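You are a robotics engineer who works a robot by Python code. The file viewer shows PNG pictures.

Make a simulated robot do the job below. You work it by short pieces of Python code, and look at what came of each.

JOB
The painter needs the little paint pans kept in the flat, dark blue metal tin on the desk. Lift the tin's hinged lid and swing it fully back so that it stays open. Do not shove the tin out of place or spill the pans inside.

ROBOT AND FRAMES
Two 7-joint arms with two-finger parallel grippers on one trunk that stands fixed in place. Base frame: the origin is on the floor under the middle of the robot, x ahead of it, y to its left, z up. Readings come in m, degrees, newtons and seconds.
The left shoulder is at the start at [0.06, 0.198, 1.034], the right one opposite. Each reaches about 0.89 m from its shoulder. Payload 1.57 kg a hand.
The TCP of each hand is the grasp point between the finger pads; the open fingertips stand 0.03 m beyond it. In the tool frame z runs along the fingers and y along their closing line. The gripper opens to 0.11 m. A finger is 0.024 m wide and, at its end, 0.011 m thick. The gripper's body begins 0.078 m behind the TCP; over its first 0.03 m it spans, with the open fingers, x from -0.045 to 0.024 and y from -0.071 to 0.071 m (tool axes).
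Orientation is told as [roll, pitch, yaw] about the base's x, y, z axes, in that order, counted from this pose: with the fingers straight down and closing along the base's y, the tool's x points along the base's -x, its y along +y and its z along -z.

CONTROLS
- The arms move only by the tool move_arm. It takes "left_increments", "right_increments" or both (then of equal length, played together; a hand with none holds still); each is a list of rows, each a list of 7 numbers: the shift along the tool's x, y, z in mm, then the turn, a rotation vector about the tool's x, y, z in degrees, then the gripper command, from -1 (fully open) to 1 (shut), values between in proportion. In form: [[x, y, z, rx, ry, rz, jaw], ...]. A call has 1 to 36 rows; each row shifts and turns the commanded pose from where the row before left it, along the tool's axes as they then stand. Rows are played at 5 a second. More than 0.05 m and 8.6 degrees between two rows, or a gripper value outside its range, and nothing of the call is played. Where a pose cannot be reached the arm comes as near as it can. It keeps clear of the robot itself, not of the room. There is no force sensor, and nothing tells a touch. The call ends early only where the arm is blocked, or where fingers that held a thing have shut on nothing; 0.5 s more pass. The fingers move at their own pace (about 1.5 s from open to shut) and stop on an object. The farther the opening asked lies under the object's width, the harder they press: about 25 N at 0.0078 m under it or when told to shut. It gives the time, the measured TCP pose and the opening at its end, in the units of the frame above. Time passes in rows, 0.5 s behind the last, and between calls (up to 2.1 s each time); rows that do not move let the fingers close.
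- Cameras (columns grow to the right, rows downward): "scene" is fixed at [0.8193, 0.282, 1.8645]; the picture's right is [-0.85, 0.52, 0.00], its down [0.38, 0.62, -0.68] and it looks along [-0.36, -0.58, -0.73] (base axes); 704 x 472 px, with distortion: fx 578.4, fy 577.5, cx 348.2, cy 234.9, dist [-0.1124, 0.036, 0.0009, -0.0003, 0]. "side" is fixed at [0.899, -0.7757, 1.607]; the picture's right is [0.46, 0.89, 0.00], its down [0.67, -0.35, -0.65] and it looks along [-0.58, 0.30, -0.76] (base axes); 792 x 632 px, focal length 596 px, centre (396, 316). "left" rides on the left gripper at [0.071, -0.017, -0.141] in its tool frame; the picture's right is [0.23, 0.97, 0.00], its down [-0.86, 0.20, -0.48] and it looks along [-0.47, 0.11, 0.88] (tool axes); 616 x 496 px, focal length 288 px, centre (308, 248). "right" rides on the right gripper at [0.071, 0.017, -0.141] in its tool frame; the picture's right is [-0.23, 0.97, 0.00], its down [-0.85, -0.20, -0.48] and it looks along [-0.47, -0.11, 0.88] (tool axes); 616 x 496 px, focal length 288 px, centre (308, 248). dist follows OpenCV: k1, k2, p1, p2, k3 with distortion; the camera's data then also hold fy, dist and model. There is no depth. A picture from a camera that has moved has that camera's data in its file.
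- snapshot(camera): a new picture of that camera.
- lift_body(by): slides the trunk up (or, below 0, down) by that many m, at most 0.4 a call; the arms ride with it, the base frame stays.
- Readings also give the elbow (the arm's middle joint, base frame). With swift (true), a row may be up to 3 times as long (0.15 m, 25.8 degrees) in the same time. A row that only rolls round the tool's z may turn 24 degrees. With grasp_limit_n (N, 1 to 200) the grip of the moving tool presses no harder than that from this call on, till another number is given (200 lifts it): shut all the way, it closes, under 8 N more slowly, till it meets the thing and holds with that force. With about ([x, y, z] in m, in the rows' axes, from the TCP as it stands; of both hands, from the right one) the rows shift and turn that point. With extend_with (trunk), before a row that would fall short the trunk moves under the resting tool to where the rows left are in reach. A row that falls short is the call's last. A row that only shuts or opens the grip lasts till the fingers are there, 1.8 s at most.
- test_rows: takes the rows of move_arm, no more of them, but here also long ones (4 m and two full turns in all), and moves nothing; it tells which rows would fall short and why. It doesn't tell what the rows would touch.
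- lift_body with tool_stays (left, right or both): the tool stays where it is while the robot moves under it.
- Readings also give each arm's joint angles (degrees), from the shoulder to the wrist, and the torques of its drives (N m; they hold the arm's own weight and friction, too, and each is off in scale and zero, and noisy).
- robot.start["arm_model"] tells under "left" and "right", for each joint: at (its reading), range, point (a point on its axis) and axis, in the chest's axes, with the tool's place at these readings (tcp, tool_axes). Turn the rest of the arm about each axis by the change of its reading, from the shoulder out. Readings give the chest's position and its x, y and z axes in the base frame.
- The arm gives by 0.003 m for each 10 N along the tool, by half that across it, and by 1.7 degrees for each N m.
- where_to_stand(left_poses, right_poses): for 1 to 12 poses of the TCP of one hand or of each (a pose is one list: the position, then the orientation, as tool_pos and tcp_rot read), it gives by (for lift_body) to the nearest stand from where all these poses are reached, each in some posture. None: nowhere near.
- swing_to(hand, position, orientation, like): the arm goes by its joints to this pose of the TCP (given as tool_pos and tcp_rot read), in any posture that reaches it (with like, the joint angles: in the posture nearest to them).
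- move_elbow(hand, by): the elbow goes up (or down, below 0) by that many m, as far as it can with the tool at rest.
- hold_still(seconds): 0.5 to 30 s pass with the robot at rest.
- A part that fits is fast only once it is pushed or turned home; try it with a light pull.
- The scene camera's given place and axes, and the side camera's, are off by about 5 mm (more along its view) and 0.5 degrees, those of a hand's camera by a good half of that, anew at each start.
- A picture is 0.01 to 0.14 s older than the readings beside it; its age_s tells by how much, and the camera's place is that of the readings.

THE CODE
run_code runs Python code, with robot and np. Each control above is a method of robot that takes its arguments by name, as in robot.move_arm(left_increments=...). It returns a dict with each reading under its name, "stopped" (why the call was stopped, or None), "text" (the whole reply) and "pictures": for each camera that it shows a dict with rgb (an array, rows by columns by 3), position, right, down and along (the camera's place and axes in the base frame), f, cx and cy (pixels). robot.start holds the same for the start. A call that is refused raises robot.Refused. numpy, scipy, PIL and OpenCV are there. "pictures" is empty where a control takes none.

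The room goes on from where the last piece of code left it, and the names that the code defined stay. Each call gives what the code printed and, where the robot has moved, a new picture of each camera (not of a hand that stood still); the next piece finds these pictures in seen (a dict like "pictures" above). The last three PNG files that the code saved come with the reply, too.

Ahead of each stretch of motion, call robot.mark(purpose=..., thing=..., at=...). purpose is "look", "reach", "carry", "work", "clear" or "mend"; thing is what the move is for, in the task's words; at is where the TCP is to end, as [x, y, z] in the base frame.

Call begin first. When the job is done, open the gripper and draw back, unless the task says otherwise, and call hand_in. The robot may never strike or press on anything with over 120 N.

Request:
begin()

```text
The code runs in /workdir/runs/start0.
time_s: 0.0
left_tool_pos: [0.4614, -0.0081, 1.0618]
left_tcp_rot: [0.1, -0.1, 0.0]
left_width: 0.1098
left_joint angles: [-61.6, 29.3, -36.4, 84.3, -0.8, 80.8, 27.7]
left_joint torques: [-3.39, -9.63, -0.87, -7.33, -0.16, 0.02, -0.07]
left_elbow: [0.1649, 0.1506, 1.3276]
right_tool_pos: [0.3374, -0.3761, 1.0007]
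right_tcp_rot: [0.1, 0.2, 0.0]
right_width: 0.11
right_joint angles: [14.5, -14.3, -3.6, 118.8, -21.2, 70.3, -11.8]
right_joint torques: [-2.83, -5.61, 2.72, -6.96, 0.15, 0.07, -0.04]
right_elbow: [0.0205, -0.2957, 1.3267]
trunk travel left (down, up): [-0.482, 0.108]
chest position: [0.0013, -0.0013, 1.0336]
chest axes: [[1.0, 0.0, -0.001], [0.0, 1.0, 0.0009], [0.001, -0.0009, 1.0]]
at 0 s; pictures: scene, right, left, side
```

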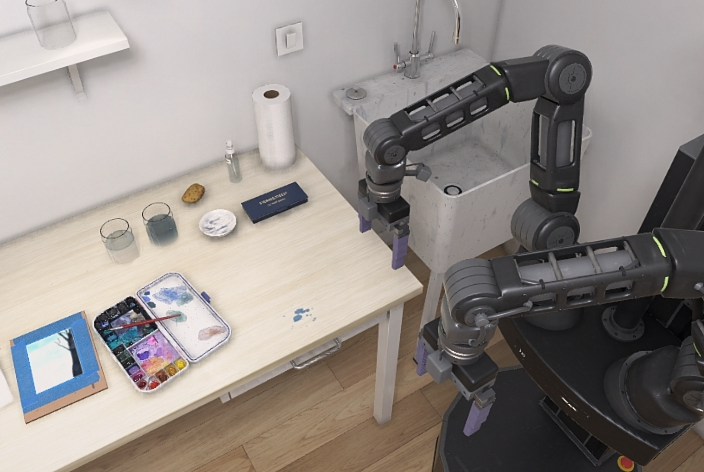

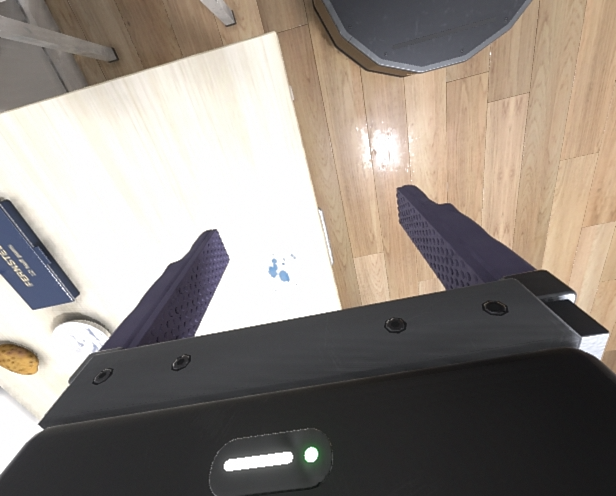

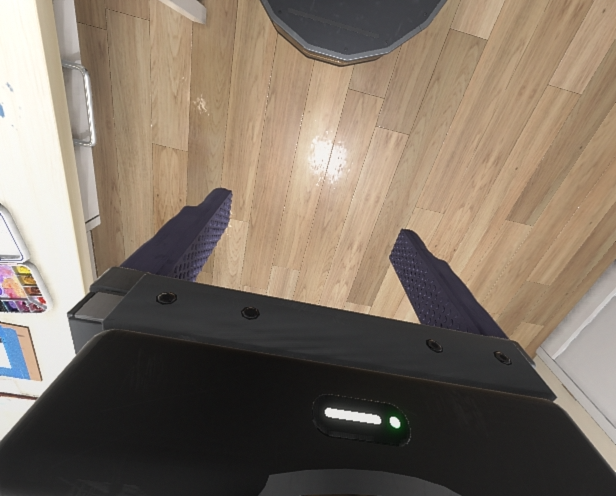

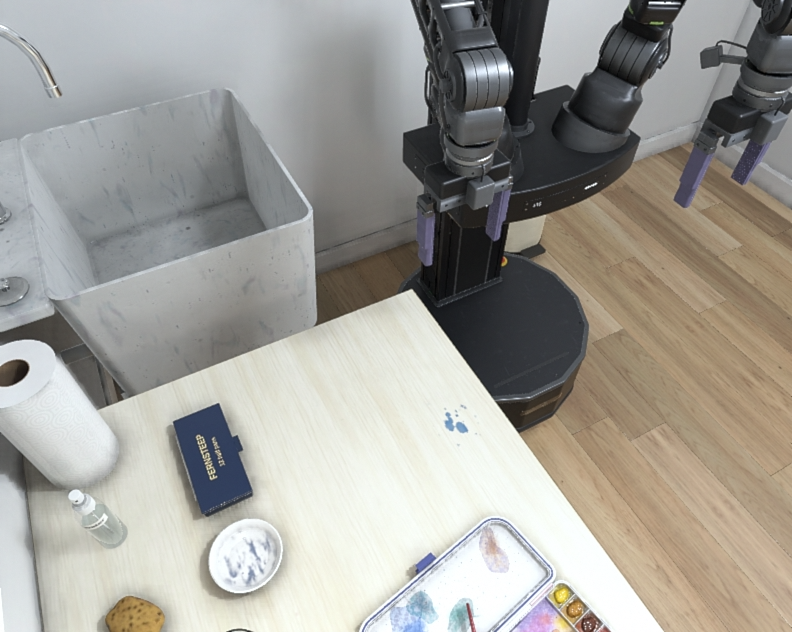

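```python
from PIL import Image
import cv2
S=robot.start
print({k:v for k,v in S.items() if k not in('pictures','text')})
P0=S['pictures']
for k,p in P0.items():
    print(k,{a:b for a,b in p.items() if a!='rgb'})
def crop(p,box,s,name):
    im=Image.fromarray(p['rgb']).crop(box)
    im=im.resize((im.width*s,im.height*s),Image.BICUBIC); im.save(name)
crop(P0['side'],(150,385,290,535),7,'a.png')
crop(P0['scene'],(225,165,325,240),10,'b.png')
crop(P0['right'],(0,180,120,330),7,'c.png')
```

```text
{'stopped': None, 'time_s': 0.0, 'left_tool_pos': [0.4614, -0.0081, 1.0618], 'left_tcp_rot': [0.1, -0.1, 0.0], 'left_width': 0.1098, 'left_joint angles': [-61.6, 29.3, -36.4, 84.3, -0.8, 80.8, 27.7], 'left_joint torques': [-3.39, -9.63, -0.87, -7.33, -0.16, 0.02, -0.07], 'left_elbow': [0.1649, 0.1506, 1.3276], 'right_tool_pos': [0.3374, -0.3761, 1.0007], 'right_tcp_rot': [0.1, 0.2, 0.0], 'right_width': 0.11, 'right_joint angles': [14.5, -14.3, -3.6, 118.8, -21.2, 70.3, -11.8], 'right_joint torques': [-2.83, -5.61, 2.72, -6.96, 0.15, 0.07, -0.04], 'right_elbow': [0.0205, -0.2957, 1.3267], 'trunk travel left (down, up)': [-0.482, 0.108], 'chest position': [0.0013, -0.0013, 1.0336], 'chest axes': [[1.0, 0.0, -0.001], [0.0, 1.0, 0.0009], [0.001, -0.0009, 1.0]], 'arm_model': {'left': {'at': [-61.63, 29.33, -36.36, 84.29, -0.84, 80.78, 27.72], 'range': [[-129.0, 129.0], [-84.0, 118.0], [-147.0, 147.0], [2.0, 147.0], [-164.0, 164.0], [-81.0, 81.0], [-172.0, 172.0]], 'point': [[0.0591, 0.1443, -0.1504], [0.059, 0.1994, 0.0001], [0.0804, 0.1897, 0.0895], [0.1612, 0.1508, 0.2888], [0.2602, 0.0994, 0.3077], [0.4594, -0.0053, 0.272], [0.4596, -0.0054, 0.202]], 'axis': [[-0.0009, 0.3438, 0.9391], [0.8801, 0.4462, -0.1625], [-0.2318, 0.105, -0.9671], [0.463, 0.8863, -0.0147], [-0.8744, 0.4594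, 0.1566], [0.4651, 0.8853, -0.0002], [-0.0031, 0.0019, 1.0]], 'slides': [False, False, False, False, False, False, False], 'tcp': [0.4601, -0.0057, 0.029], 'tool_axes': [[-1.0, -0.0001, -0.0031], [-0.0001, 1.0, -0.0019], [0.0031, -0.0019, -1.0]]}, 'right': {'at': [14.5, -14.31, -3.64, 118.77, -21.21, 70.34, -11.78], 'range': [[-129.0, 129.0], [-84.0, 118.0], [-147.0, 147.0], [2.0, 147.0], [-164.0, 164.0], [-81.0, 81.0], [-172.0, 172.0]], 'point': [[0.0591, -0.1426, -0.1501], [0.059, -0.1975, 0.0005], [0.0368, -0.2227, 0.0866], [0.0182, -0.295, 0.292], [0.1254, -0.3307, 0.2878], [0.3355, -0.3745, 0.2114], [0.3356, -0.3746, 0.1414]], 'axis': [[0.0009, 0.342, -0.9397], [0.2501, 0.9098, 0.3314], [-0.2402, -0.2733, 0.9315], [0.3091, 0.8881, 0.3402], [0.9222, -0.1925, -0.3353], [0.2042, 0.9789, -0.0006], [0.001, -0.0008, -1.0]], 'slides': [False, False, False, False, False, False, False], 'tcp': [0.3358, -0.3747, -0.0316], 'tool_axes': [[-1.0, 0.0, -0.001], [0.0, 1.0, -0.0008], [0.001, -0.0008, -1.0]]}}}
scene {'position': array([0.8193, 0.282 , 1.8645]), 'right': array([-0.8515,  0.5244,  0.    ]), 'down': array([ 0.3823,  0.6208, -0.6845]), 'along': array([-0.3589, -0.5828, -0.729 ]), 'f': 578.4, 'cx': 348.2, 'cy': 234.9, 'fy': 577.5, 'dist': array([-0.1124,  0.036 ,  0.0009, -0.0003,  0.    ]), 'model': 'radial', 'age_s': 0.111}
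right {'position': array([ 0.266 , -0.3591,  1.1427]), 'right': array([2.287e-01, 9.736e-01, 7.000e-04]), 'down': array([ 0.8557, -0.2013,  0.4768]), 'along': array([ 0.4642, -0.1085, -0.8791]), 'f': 287.8, 'cx': 308.0, 'cy': 248.0, 'age_s': 0.092}
left {'position': array([ 0.3915, -0.0243,  1.203 ]), 'right': array([-0.2262,  0.9741, -0.002 ]), 'down': array([0.8547, 0.1995, 0.4793]), 'along': array([ 0.4673,  0.1068, -0.8776]), 'f': 287.8, 'cx': 308.0, 'cy': 248.0, 'age_s': 0.095}
side {'position': array([ 0.899 , -0.7757,  1.607 ]), 'right': array([0.4632, 0.8863, 0.    ]), 'down': array([ 0.6731, -0.3518, -0.6506]), 'along': array([-0.5766,  0.3013, -0.7594]), 'f': 596.5, 'cx': 396.0, 'cy': 316.0, 'age_s': 0.102}
at 0 s; pictures: a.png, b.png, c.png
```

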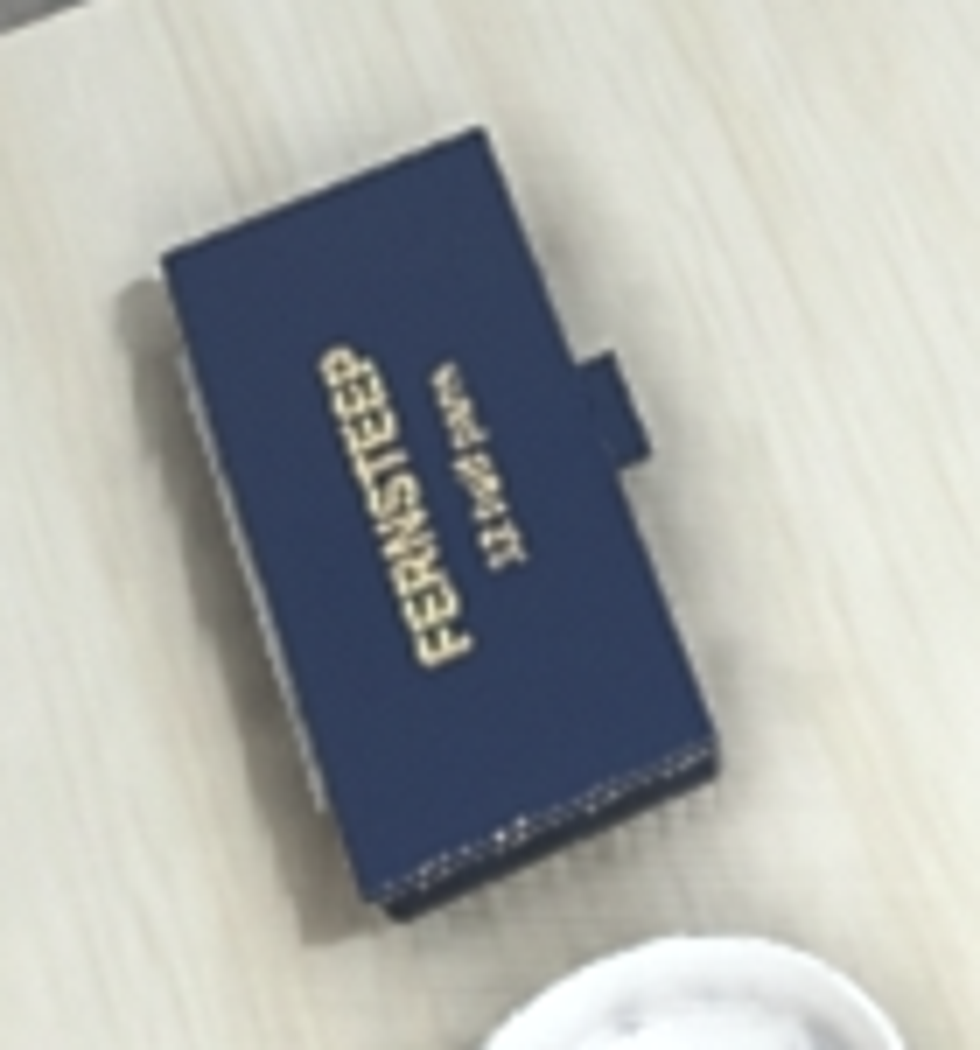

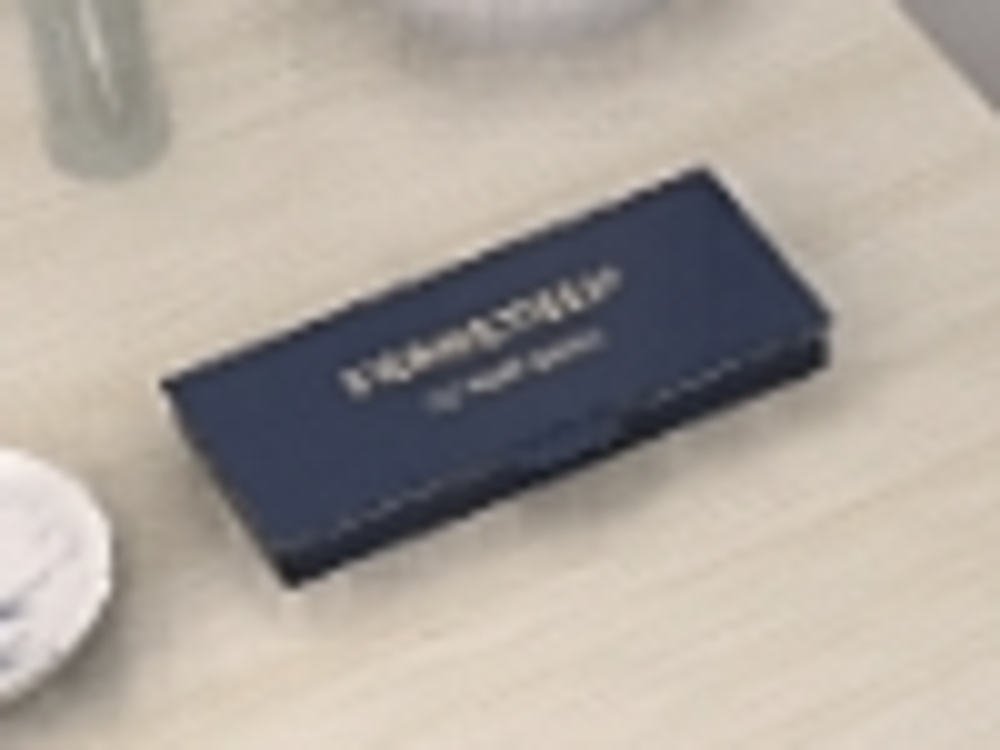

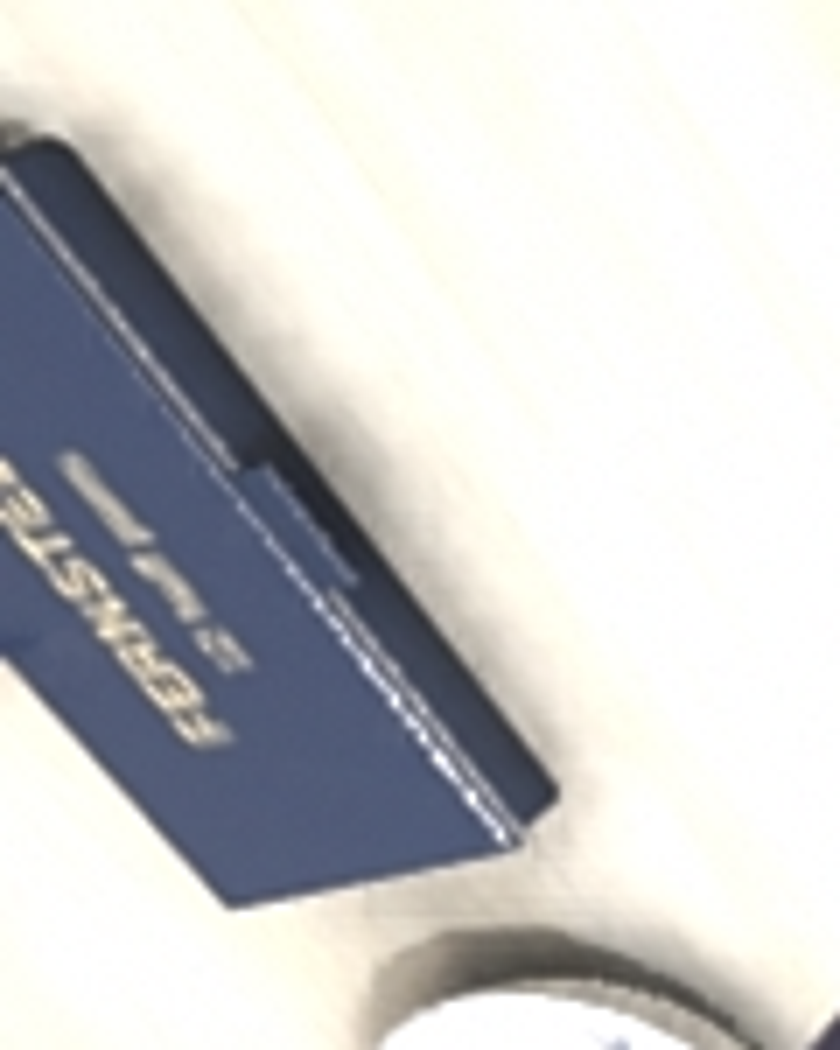

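```python
def ray(p,uv):
    u,v=uv
    if 'dist' in p:
        K=np.array([[p['f'],0,p['cx']],[0,p['fy'],p['cy']],[0,0,1]])
        x,y=cv2.undistortPoints(np.array([[[u,v]]],float),K,np.array(p['dist'],float))[0,0]
    else:
        x,y=(u-p['cx'])/p['f'],(v-p['cy'])/p['f']
    d=np.array(p['right'])*x+np.array(p['down'])*y+np.array(p['along'])
    return np.array(p['position']),d/np.linalg.norm(d)
def proj(p,X):
    X=np.atleast_2d(X)-p['position']
    c=np.stack([X@p['right'],X@p['down'],X@p['along']],1)
    if 'dist' in p:
        K=np.array([[p['f'],0,p['cx']],[0,p['fy'],p['cy']],[0,0,1]])
        return cv2.projectPoints(c,np.zeros(3),np.zeros(3),K,np.array(p['dist'],float))[0][:,0]
    return c[:,:2]/c[:,2:]*p['f']+[p['cx'],p['cy']]
def tri(obs):
    A=np.zeros((3,3));b=np.zeros(3);R=[ray(p,uv) for p,uv in obs]
    for o,d in R:
        M=np.eye(3)-np.outer(d,d);A+=M;b+=M@o
    X=np.linalg.solve(A,b)
    return X,[round(np.linalg.norm(np.cross(X-o,d))*1000,1) for o,d in R]
def onz(p,uv,z):
    o,d=ray(p,uv);return o+d*(z-o[2])/d[2]
def cp(o,s,uv): return (o[0]+uv[0]/s-0.5,o[1]+uv[1]/s-0.5)
np.set_printoptions(precision=4,suppress=True)
sd=lambda uv:(P0['side'],cp((150,385),7,uv))
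sc=lambda uv:(P0['scene'],cp((225,165),10,uv))
rt=lambda uv:(P0['right'],cp((0,180),7,uv))
print('A',tri([sd((161,259)),sc((705,163))]))
print('B',tri([sd((483,126)),sc((833,315))]))
print('C',tri([sd((715,738)),sc((272,555))]),tri([sd((715,738)),rt((512,848))]),tri([sd((715,738)),sc((272,555)),rt((512,848))]))
print('D',tri([sd((366,896)),sc((160,385))]),tri([sd((366,896)),rt((230,910))]))
print('desk corner',tri([(P0['side'],(412,290)),(P0['scene'],(423,287)),(P0['right'],(275,32))]))
print('stain',tri([(P0['side'],(461,427)),(P0['scene'],(297,318)),(P0['right'],(284,276))]))
crop(P0['side'],(380,270,500,460),6,'a.png')
crop(P0['scene'],(270,260,440,340),7,'b.png')
crop(P0['right'],(230,10,350,300),4,'c.png')
```

```text
A (array([ 0.2912, -0.865 ,  0.7606]), [np.float64(2.6), np.float64(2.6)])
B (array([ 0.2912, -0.7885,  0.7613]), [np.float64(2.6), np.float64(2.6)])
C (array([ 0.463 , -0.789 ,  0.7578]), [np.float64(4.1), np.float64(4.1)]) (array([ 0.4668, -0.7908,  0.7775]), [np.float64(2.0), np.float64(2.0)]) (array([ 0.4668, -0.7884,  0.7702]), [np.float64(2.1), np.float64(10.2), np.float64(8.6)])
D (array([ 0.4624, -0.8647,  0.7589]), [np.float64(3.4), np.float64(3.4)]) (array([ 0.4672, -0.8645,  0.7785]), [np.float64(1.7), np.float64(1.7)])
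desk corner (array([ 0.1988, -0.3755,  0.7399]), [np.float64(3.8), np.float64(4.7), np.float64(6.2)])
stain (array([ 0.5113, -0.4522,  0.7501]), [np.float64(2.2), np.float64(6.3), np.float64(6.0)])
at 0 s; pictures: a.png, b.png, c.png
```

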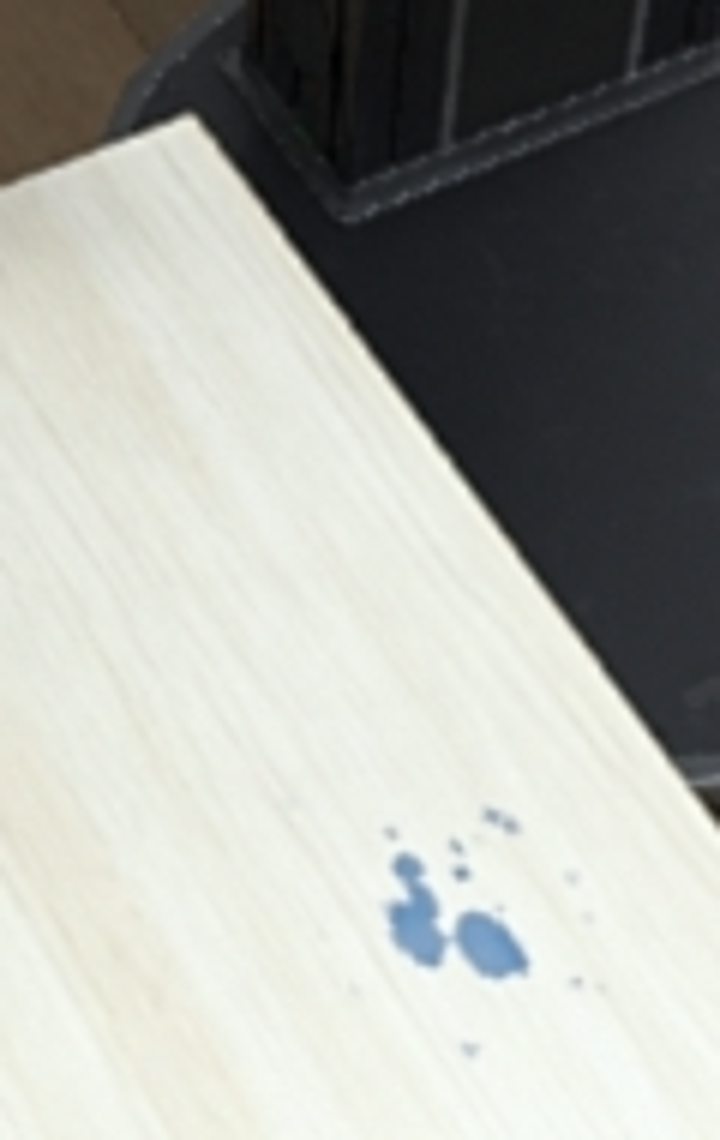

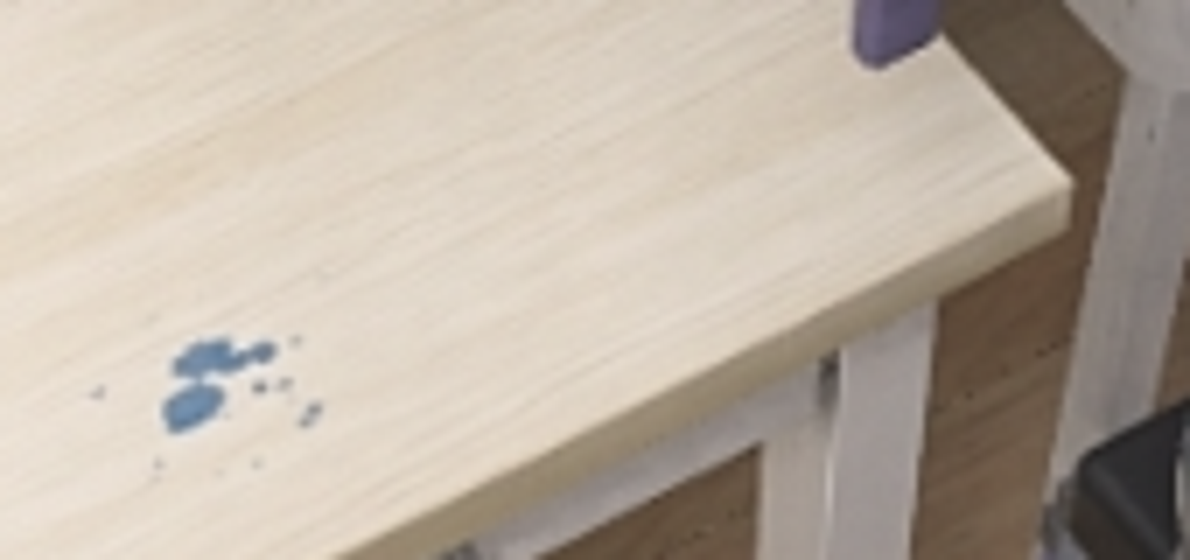

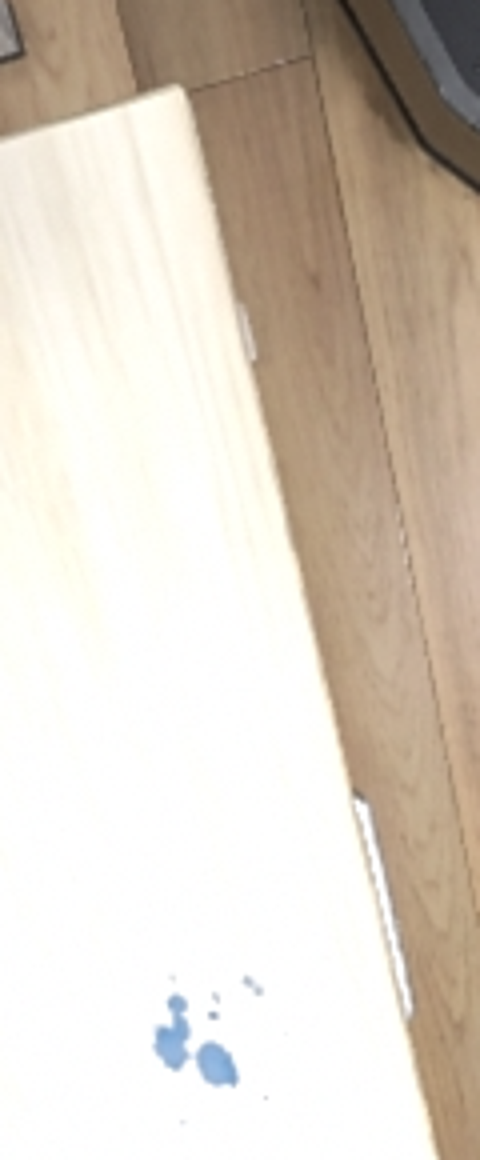

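```python
crop(P0['side'],(400,140,530,280),7,'a.png')
crop(P0['scene'],(340,150,520,450),4,'b.png')
crop(P0['side'],(660,30,792,220),6,'c.png')
```

```text
at 0 s; pictures: a.png, b.png, c.png
```

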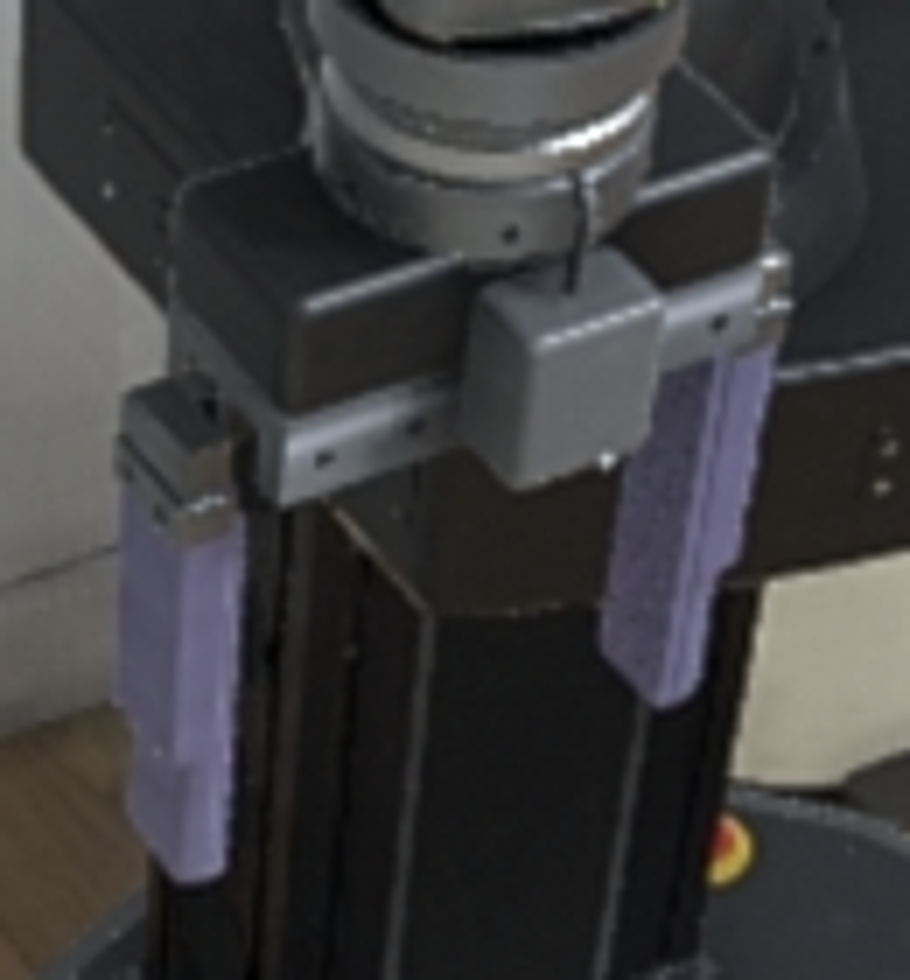

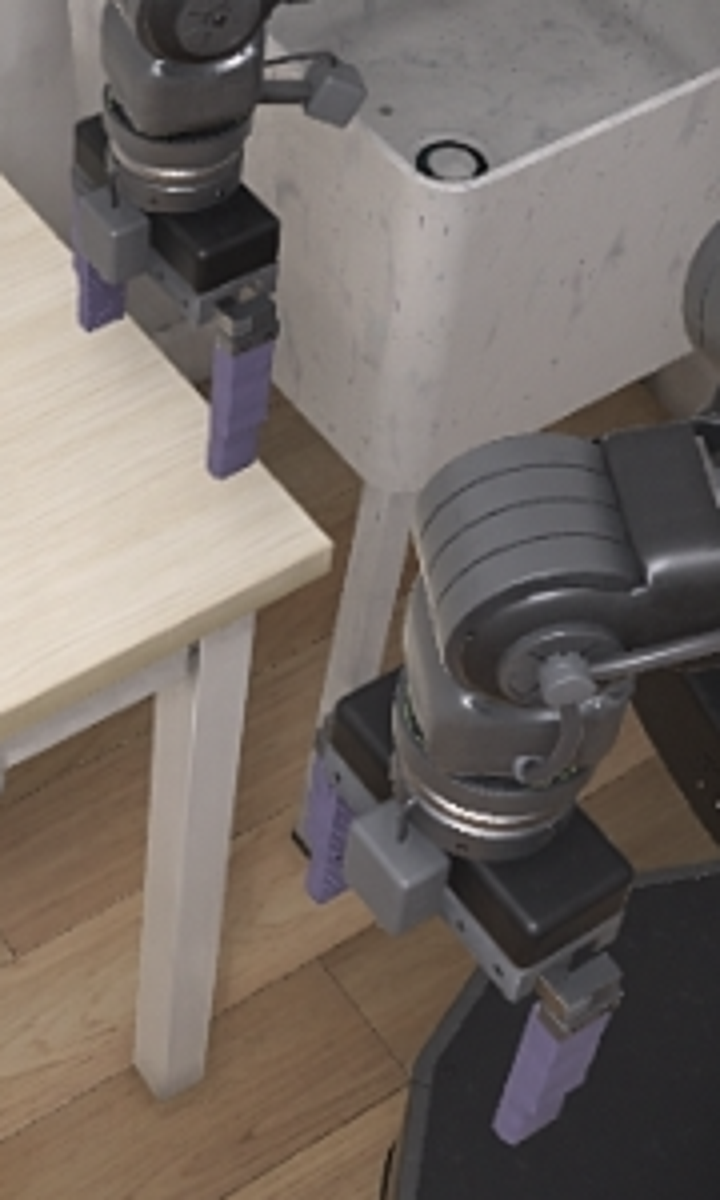

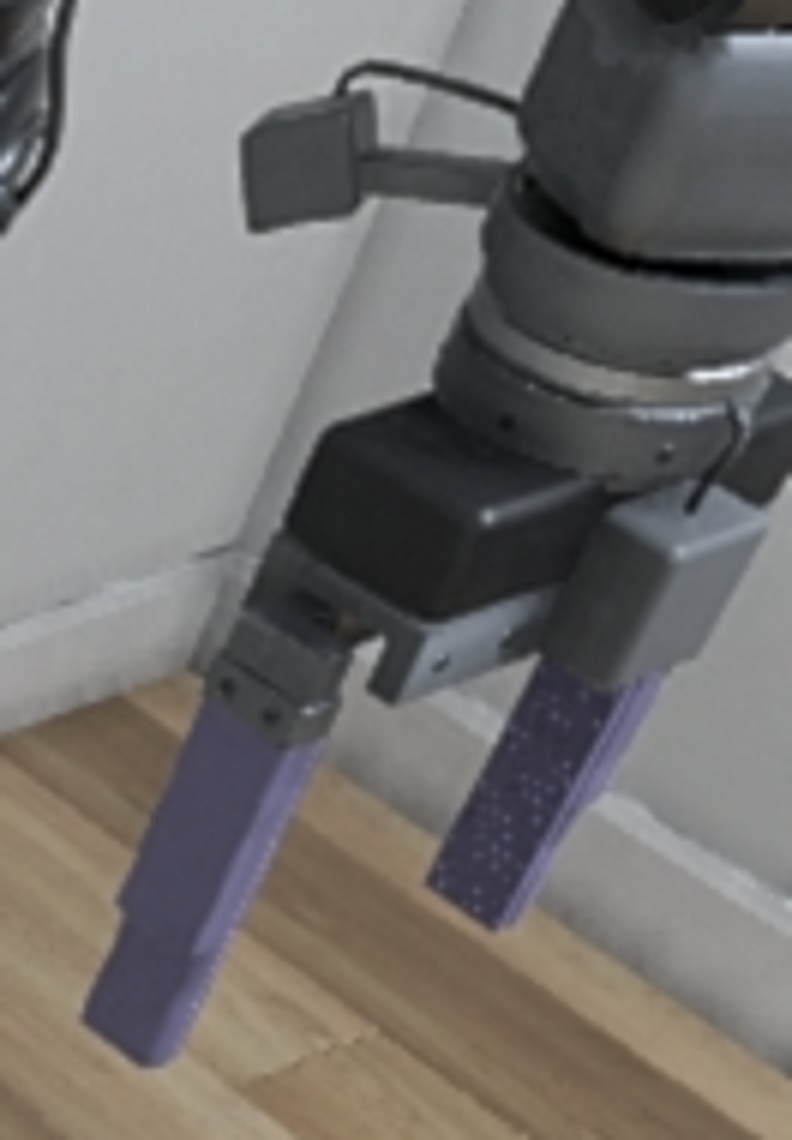

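```python
from scipy.spatial.transform import Rotation as Rot, Slerp
from scipy.optimize import least_squares
from PIL import ImageDraw
R0=np.diag([-1.,1,-1])
def Rof(rpy): return Rot.from_euler('xyz',rpy,degrees=True).as_matrix()@R0
def rpyof(R): return Rot.from_matrix(R@R0.T).as_euler('xyz',degrees=True)
def boxedges(lo,hi):
    E=[]
    for ax in range(3):
        o=[a for a in range(3) if a!=ax]
        for i in (0,1):
            for j in (0,1):
                a=np.zeros(3);b=np.zeros(3)
                a[ax]=lo[ax];b[ax]=hi[ax]
                a[o[0]]=b[o[0]]=(lo,hi)[i][o[0]];a[o[1]]=b[o[1]]=(lo,hi)[j][o[1]]
                E.append((a,b))
    return E
def fingers(r,h):
    p=np.array(r[h+'_tool_pos']);R=Rof(r[h+'_tcp_rot']);w=r[h+'_width']/2
    E=boxedges([-.012,w,0],[.012,w+.011,.03])+boxedges([-.012,-w-.011,0],[.012,-w,.03])
    return [(p+R@a,p+R@b) for a,b in E]
def over(p,box,s,name,E=(),col='red',gamma=1):
    rgb=(255*(p['rgb']/255.)**gamma).astype(np.uint8)
    im=Image.fromarray(rgb).crop(box)
    im=im.resize((im.width*s,im.height*s),Image.BICUBIC);d=ImageDraw.Draw(im)
    for a,b in E:
        q=(proj(p,np.array([a,b]))+0.5-box[:2])*s
        d.line([tuple(q[0]),tuple(q[1])],fill=col)
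    if name: im.save(name)
    return im
E=fingers(S,'right')+fingers(S,'left')
over(P0['side'],(400,140,792,280),4,'a.png',E)
over(P0['scene'],(340,190,520,450),5,'b.png',E)
over(P0['right'],(140,160,500,330),4,'c.png',fingers(S,'right'))
```

```text
at 0 s; pictures: a.png, b.png, c.png
```

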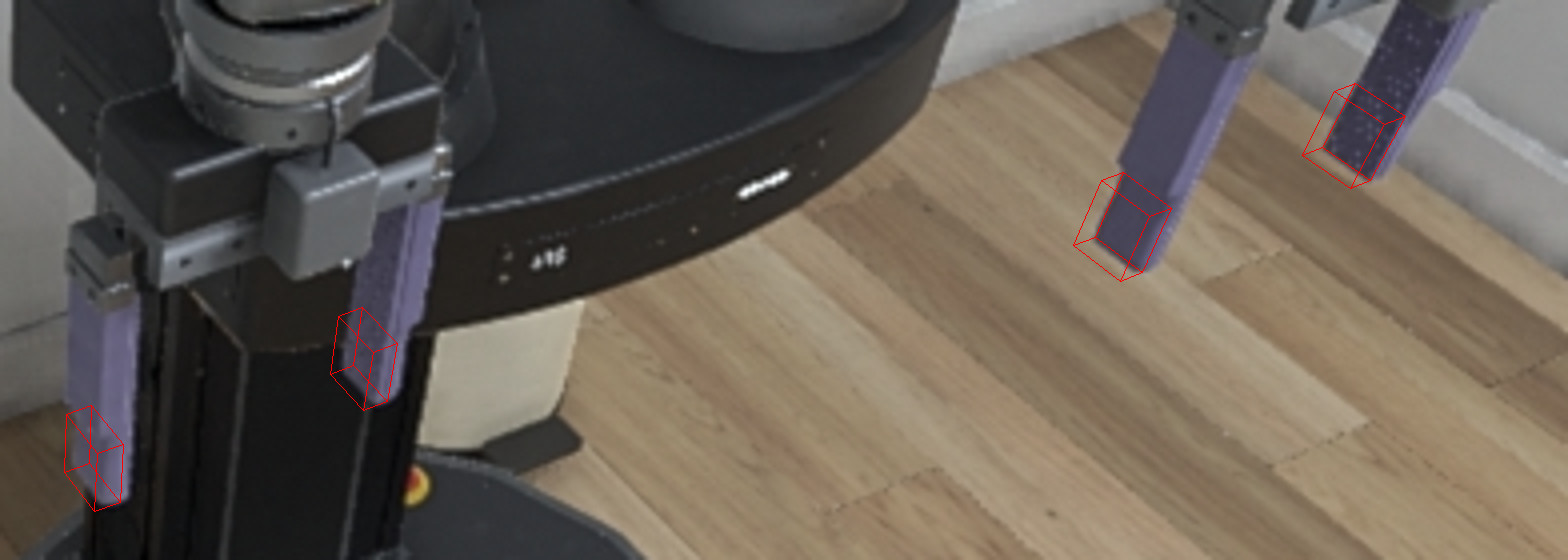

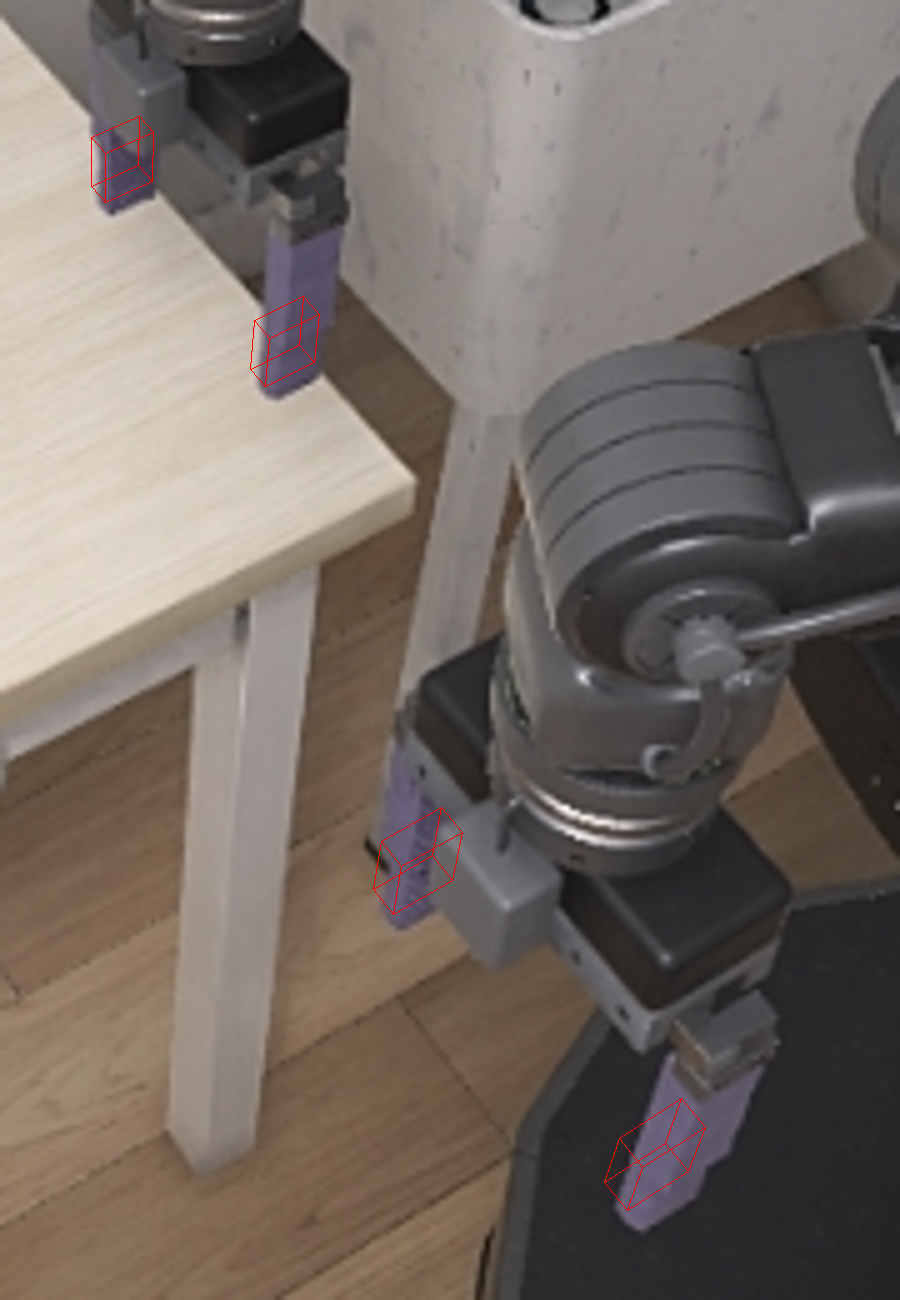

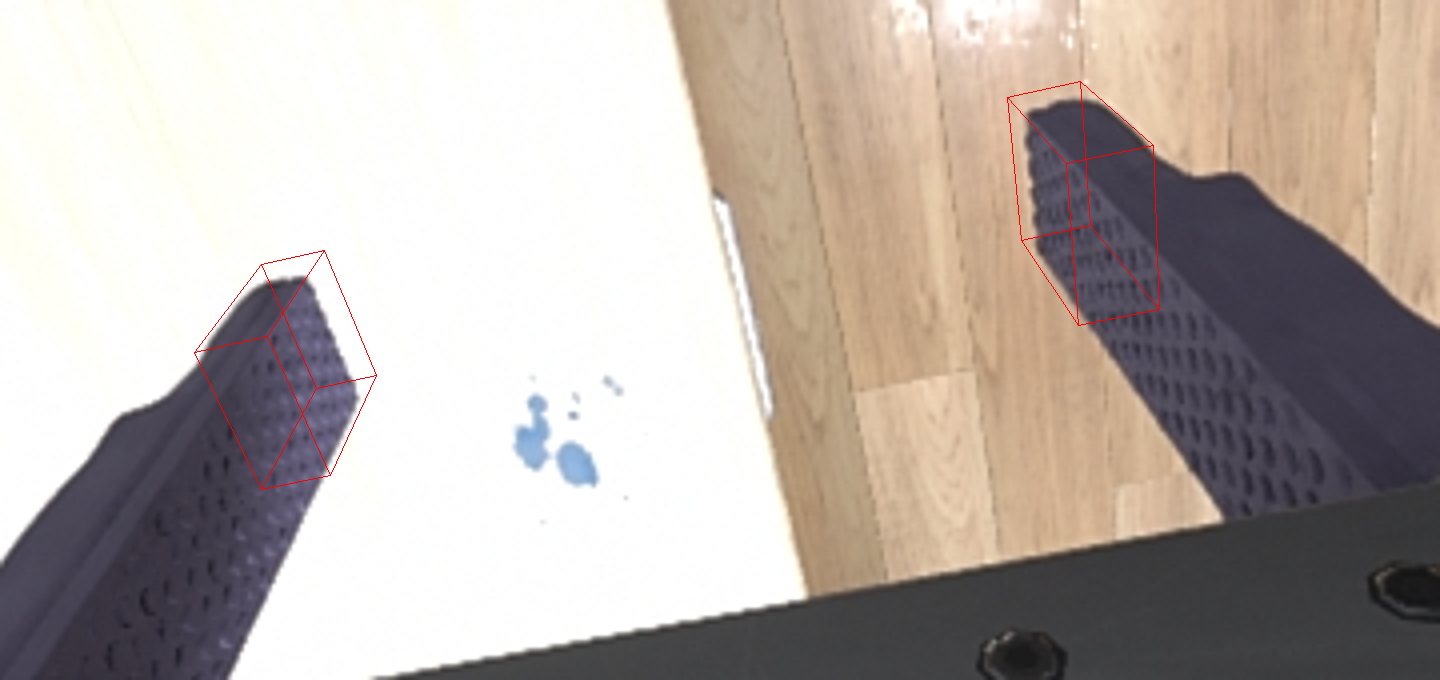

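```python
def adj(p,d):
    M=np.stack([p['right'],p['down'],p['along']],1)
    U,_,Vt=np.linalg.svd(M);M=U@Vt
    M2=M@Rot.from_rotvec(np.radians(d[3:6])).as_matrix()
    q=dict(p);q['position']=np.array(p['position'])+M@(np.array(d[:3])/1000)
    q['right'],q['down'],q['along']=M2.T
    return q
def tp(r,h,v): return np.array(r[h+'_tool_pos'])+Rof(r[h+'_tcp_rot'])@np.array(v)
known=[] # cam,pic,X,uv,sigma
for cam,h,sg,off in [('side','right',-1,(1.7,-.7)),('side','right',1,(2.6,-1.4)),('side','left',-1,(4.8,-1.8)),('side','left',1,(5,-1.8)),
                 ('scene','right',-1,(.8,2)),('scene','right',1,(1.4,2.4)),('scene','left',-1,(1.2,3.4)),('scene','left',1,(2.4,4.2))]:
    X=tp(S,h,[0,sg*.0605,.03]);known.append((cam,P0[cam],X,proj(P0[cam],X)[0]+off,0.6))
for v,uv in [((.012,-.055,.03),(307,276)),((-.012,-.055,.03),(360,398)),((.012,.055,.03),(1026,110)),((-.012,.055,.03),(1036,247))]:
    known.append(('right',P0['right'],tp(S,'right',v),np.array(cp((140,160),4,uv)),2.5))
def o(cam,P,org,s,uv,sig=0.5): return (cam,P[cam],np.array(cp(org,s,uv)),sig)
pts={
'A':[o('side',P0,(150,385),7,(161,259)),o('scene',P0,(225,165),10,(705,163))],
'B':[o('side',P0,(150,385),7,(483,126)),o('scene',P0,(225,165),10,(833,315))],
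'C':[o('side',P0,(150,385),7,(715,738)),o('scene',P0,(225,165),10,(272,555),1),o('right',P0,(0,180),7,(512,848))],
'D':[o('side',P0,(150,385),7,(366,896)),o('scene',P0,(225,165),10,(160,385)),o('right',P0,(0,180),7,(230,910))],
'dc':[o('side',P0,(380,270),6,(192,113)),o('scene',P0,(270,260),7,(1073,182)),o('right',P0,(230,10),4,(183,84))],
's1':[o('side',P0,(380,270),6,(490,944)),o('scene',P0,(270,260),7,(193,407)),o('right',P0,(230,10),4,(216,1063))],
's2':[o('side',P0,(380,270),6,(407,866)),o('scene',P0,(270,260),7,(262,351)),o('right',P0,(230,10),4,(177,1003))],
's3':[o('side',P0,(380,270),6,(502,821)),o('scene',P0,(270,260),7,(310,414)),o('right',P0,(230,10),4,(253,986))],
}
cams=['side','scene','right']
def BA(groups):
    names=list(pts)
    x0=np.concatenate([np.zeros(18)]+[tri([(p,uv) for c,p,uv,s in pts[n]])[0] for n in names])
    sig=np.array([4,4,8,.4,.4,.4]*2+[2.5,2.5,5,.25,.25,.25])
    def f(x):
        D={c:x[6*i:6*i+6] for i,c in enumerate(cams)};X=dict(zip(names,x[18:].reshape(-1,3)))
        r=[x[:18]/sig]
        for c,p,Xk,uv,s in known:r.append((proj(adj(p,D[c]),Xk)[0]-uv)/s)
        for n in names:
            for c,p,uv,s in pts[n]:r.append((proj(adj(p,D[c]),X[n])[0]-uv)/s)
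        for g in groups:
            z=np.array([X[n][2] for n in g]);r.append((z-z.mean())/0.0003)
        return np.concatenate(r)
    s=least_squares(f,x0,x_scale='jac')
    C=np.sqrt(np.diag(np.linalg.inv(s.jac.T@s.jac)))
    D={c:s.x[6*i:6*i+6] for i,c in enumerate(cams)};X=dict(zip(names,s.x[18:].reshape(-1,3)))
    print('cost',s.cost,len(s.fun),'max',np.abs(s.fun).max());print(D)
    for i,n in enumerate(names):print(n,X[n],C[18+3*i:21+3*i])
    return D,X
D,X=BA([['A','B','C','D'],['dc','s1','s2','s3']])
Q={c:adj(P0[c],D[c]) for c in cams}
zd=X['s1'][2];zl=X['A'][2]
print('tab1',tri([(Q['side'],sd((615,350))[1]),(Q['right'],rt((266,462))[1])]))
print('tab2',tri([(Q['side'],sd((652,452))[1]),(Q['right'],rt((360,580))[1])]))
print('tabroot',tri([(Q['side'],sd((578,365))[1]),(Q['right'],rt((240,472))[1])]))
for n,uv in dict(bottle=(112,534),dish=(246,556),towelfront=(119,447),towelx=(85,489)).items(): print(n,onz(Q['side'],uv,zd))
print('bottle top',tri([(Q['side'],(76,495)),(Q['scene'],(229,143))]))
print('towel top',tri([(Q['side'],(12,373)),(Q['scene'],(271,94))]))
```

```text
cost 11.202922019778049 94 max 1.4551027408097947
{'side': array([-0.4844, -0.4367,  7.9049, -0.1129, -0.1089, -0.0673]), 'scene': array([ 0.7194,  2.8628,  8.6461,  0.3971, -0.1044,  0.0549]), 'right': array([-0.1989, -2.6027,  7.2755,  0.2772,  0.1255,  0.1601])}
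A [ 0.295  -0.8645  0.7694] [0.0017 0.0019 0.002 ]
B [ 0.2944 -0.7892  0.7694] [0.0016 0.0016 0.002 ]
C [ 0.4639 -0.7895  0.7694] [0.0013 0.0015 0.002 ]
D [ 0.4641 -0.8636  0.7694] [0.0013 0.0017 0.002 ]
dc [ 0.2008 -0.3788  0.7504] [0.0012 0.0009 0.0013]
s1 [ 0.5074 -0.4547  0.7504] [0.0009 0.0009 0.0013]
s2 [ 0.4767 -0.4622  0.7504] [0.0009 0.0009 0.0013]
s3 [ 0.4761 -0.4315  0.7504] [0.0009 0.0009 0.0013]
tab1 (array([ 0.3649, -0.78  ,  0.768 ]), [np.float64(0.0), np.float64(0.0)])
tab2 (array([ 0.3937, -0.7801,  0.7679]), [np.float64(0.7), np.float64(0.7)])
tabroot (array([ 0.3653, -0.788 ,  0.7676]), [np.float64(0.9), np.float64(0.9)])
bottle [ 0.4255 -0.9884  0.7504]
dish [ 0.5436 -0.8282  0.7504]
towelfront [ 0.2888 -0.9529  0.7504]
towelx [ 0.3369 -1.0118  0.7504]
bottle top (array([ 0.4277, -0.9858,  0.8822]), [np.float64(1.2), np.float64(1.2)])
towel top (array([ 0.2793, -1.006 ,  0.9769]), [np.float64(0.5), np.float64(0.5)])
at 0 s; pictures: none, as the robot has not moved
```

```python
def pose(r): return np.array(r['right_tool_pos']),Rof(r['right_tcp_rot'])
def rows(p,R,poses):
    out=[]
    for q,Rq,j in poses:
        out.append([float(v) for v in (*(R.T@(q-p)*1000),*Rot.from_matrix(R.T@Rq).as_rotvec(degrees=True),j)])
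        p,R=q,Rq
    return out
jaw=lambda w:1-2*w/0.11
ease=lambda t:t*t*(3-2*t)
W=0.05
RH=Rof([-60,0,0])
def tcp_for(c,R=RH,w=W): return np.array(c)-R@np.array([0,w/2,0.03])
p,R=pose(S)
pre=tcp_for([0.379,-0.755,0.776])
sl=Slerp([0,1],Rot.from_matrix([R,RH]))
N=15
app=[(p+(pre-p)*ease(t),sl(ease(t)).as_matrix(),jaw(0.11+(W-0.11)*min(1,t*1.3))) for t in np.arange(1,N+1)/N]
H=np.array([0.379,-0.866,0.767])
arc=[(tcp_for([0.379,-0.786,0.7615]),RH,jaw(W))]+[(tcp_for(H+0.079*np.array([0,np.cos(a),np.sin(a)])),RH,jaw(W)) for a in np.radians(np.arange(10,171,20))]
print(pre)
print(robot.test_rows(right_increments=rows(p,R,app+arc))['text'])
```

```text
[ 0.379  -0.7415  0.8127]
every row is in reach
at 0 s; pictures: scene, side
```

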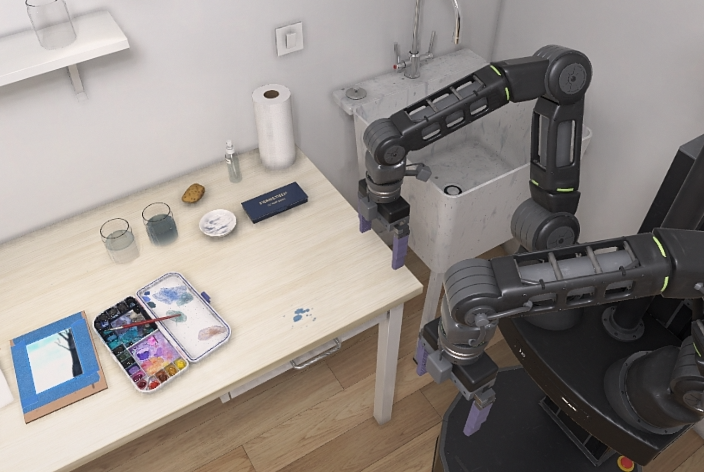

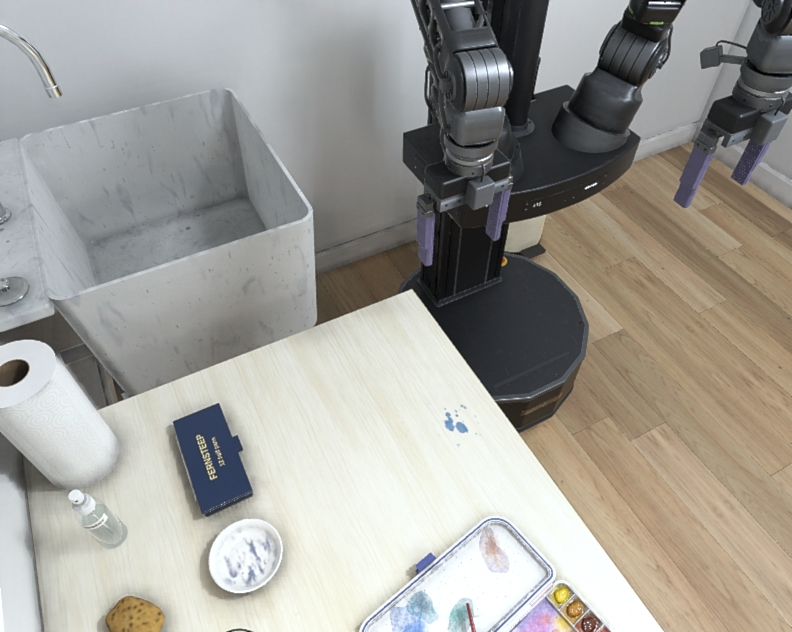

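```python
robot.mark(purpose='reach',thing="the tin's hinged lid",at=[float(v) for v in pre])
r1=robot.move_arm(right_increments=rows(p,R,app))
print(r1['text'])
```

```text
time_s: 4.1
left_tool_pos: [0.4623, -0.0092, 1.0618]
left_tcp_rot: [0.2, 0.0, 0.0]
left_width: 0.1098
left_joint angles: [-61.6, 29.3, -36.4, 84.2, -0.9, 80.9, 27.7]
left_joint torques: [-3.42, -9.79, -0.9, -7.28, -0.17, 0.03, -0.06]
left_elbow: [0.1599, 0.1482, 1.321]
right_tool_pos: [0.3794, -0.7421, 0.8135]
right_tcp_rot: [-59.7, -0.1, -0.1]
right_width: 0.0493
right_joint angles: [31.2, 36.7, -20.6, 99.5, -115.5, 42.4, 57.0]
right_joint torques: [-5.33, -15.92, -0.54, -5.4, -0.35, 1.0, -0.04]
right_elbow: [0.2342, -0.3886, 1.2052]
right joints allow a turn about the tool's z of: [120.0, -320.0]
trunk travel left (down, up): [-0.482, 0.108]
chest position: [0.0017, -0.0018, 1.0336]
chest axes: [[1.0, 0.0, -0.0015], [0.0, 1.0, 0.0014], [0.0015, -0.0014, 1.0]]
at 4 s; pictures: scene, right, side
```

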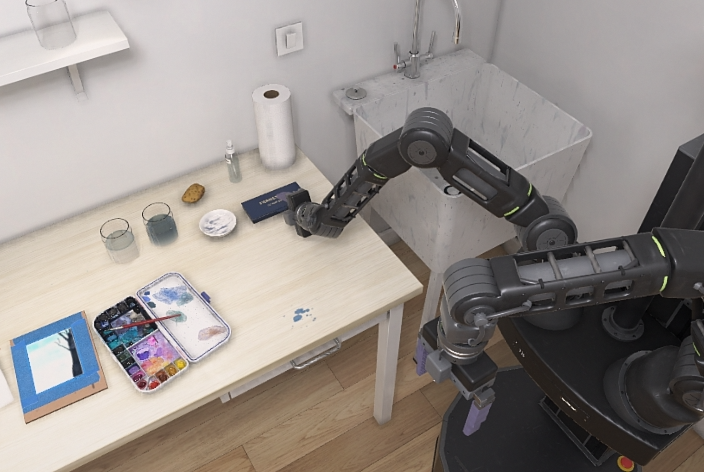

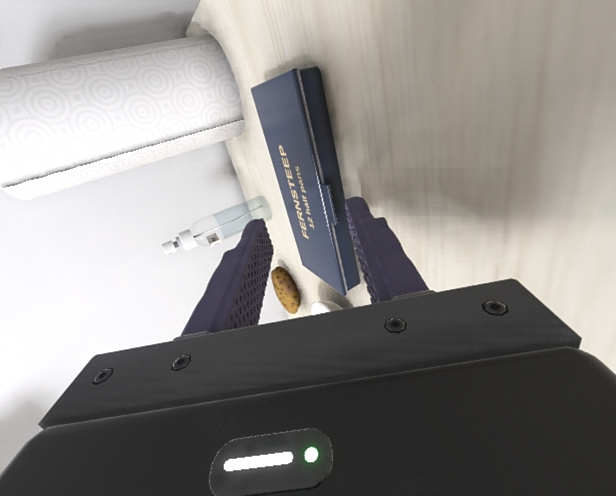

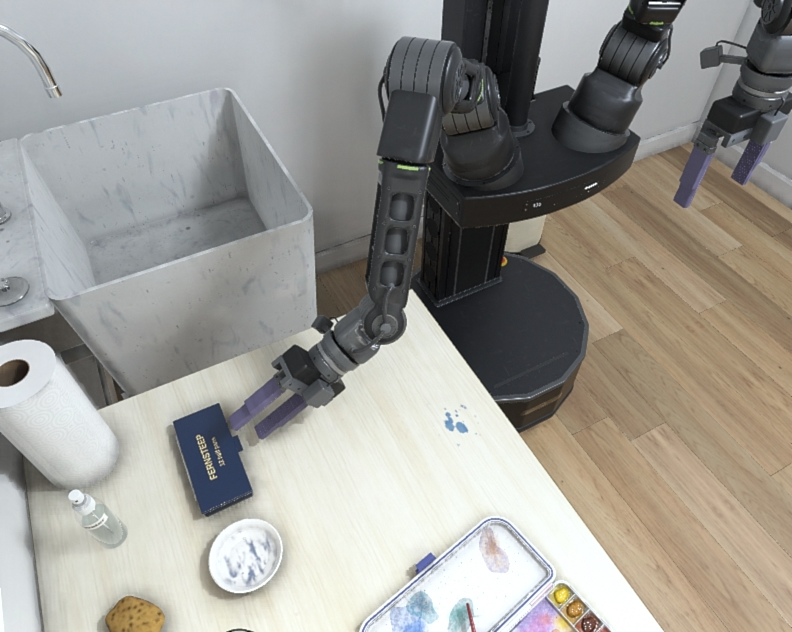

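```python
P1=dict(seen)
over(P1['right'],(240,55,350,135),10,'a.png',gamma=0.6)
over(P1['right'],(285,170,385,300),10,'b.png',gamma=0.6)
over(adj(P1['side'],D['side']),(205,385,305,465),11,'c.png',fingers(r1,'right'),gamma=0.8)
```

```text
at 4 s; pictures: a.png, b.png, c.png
```

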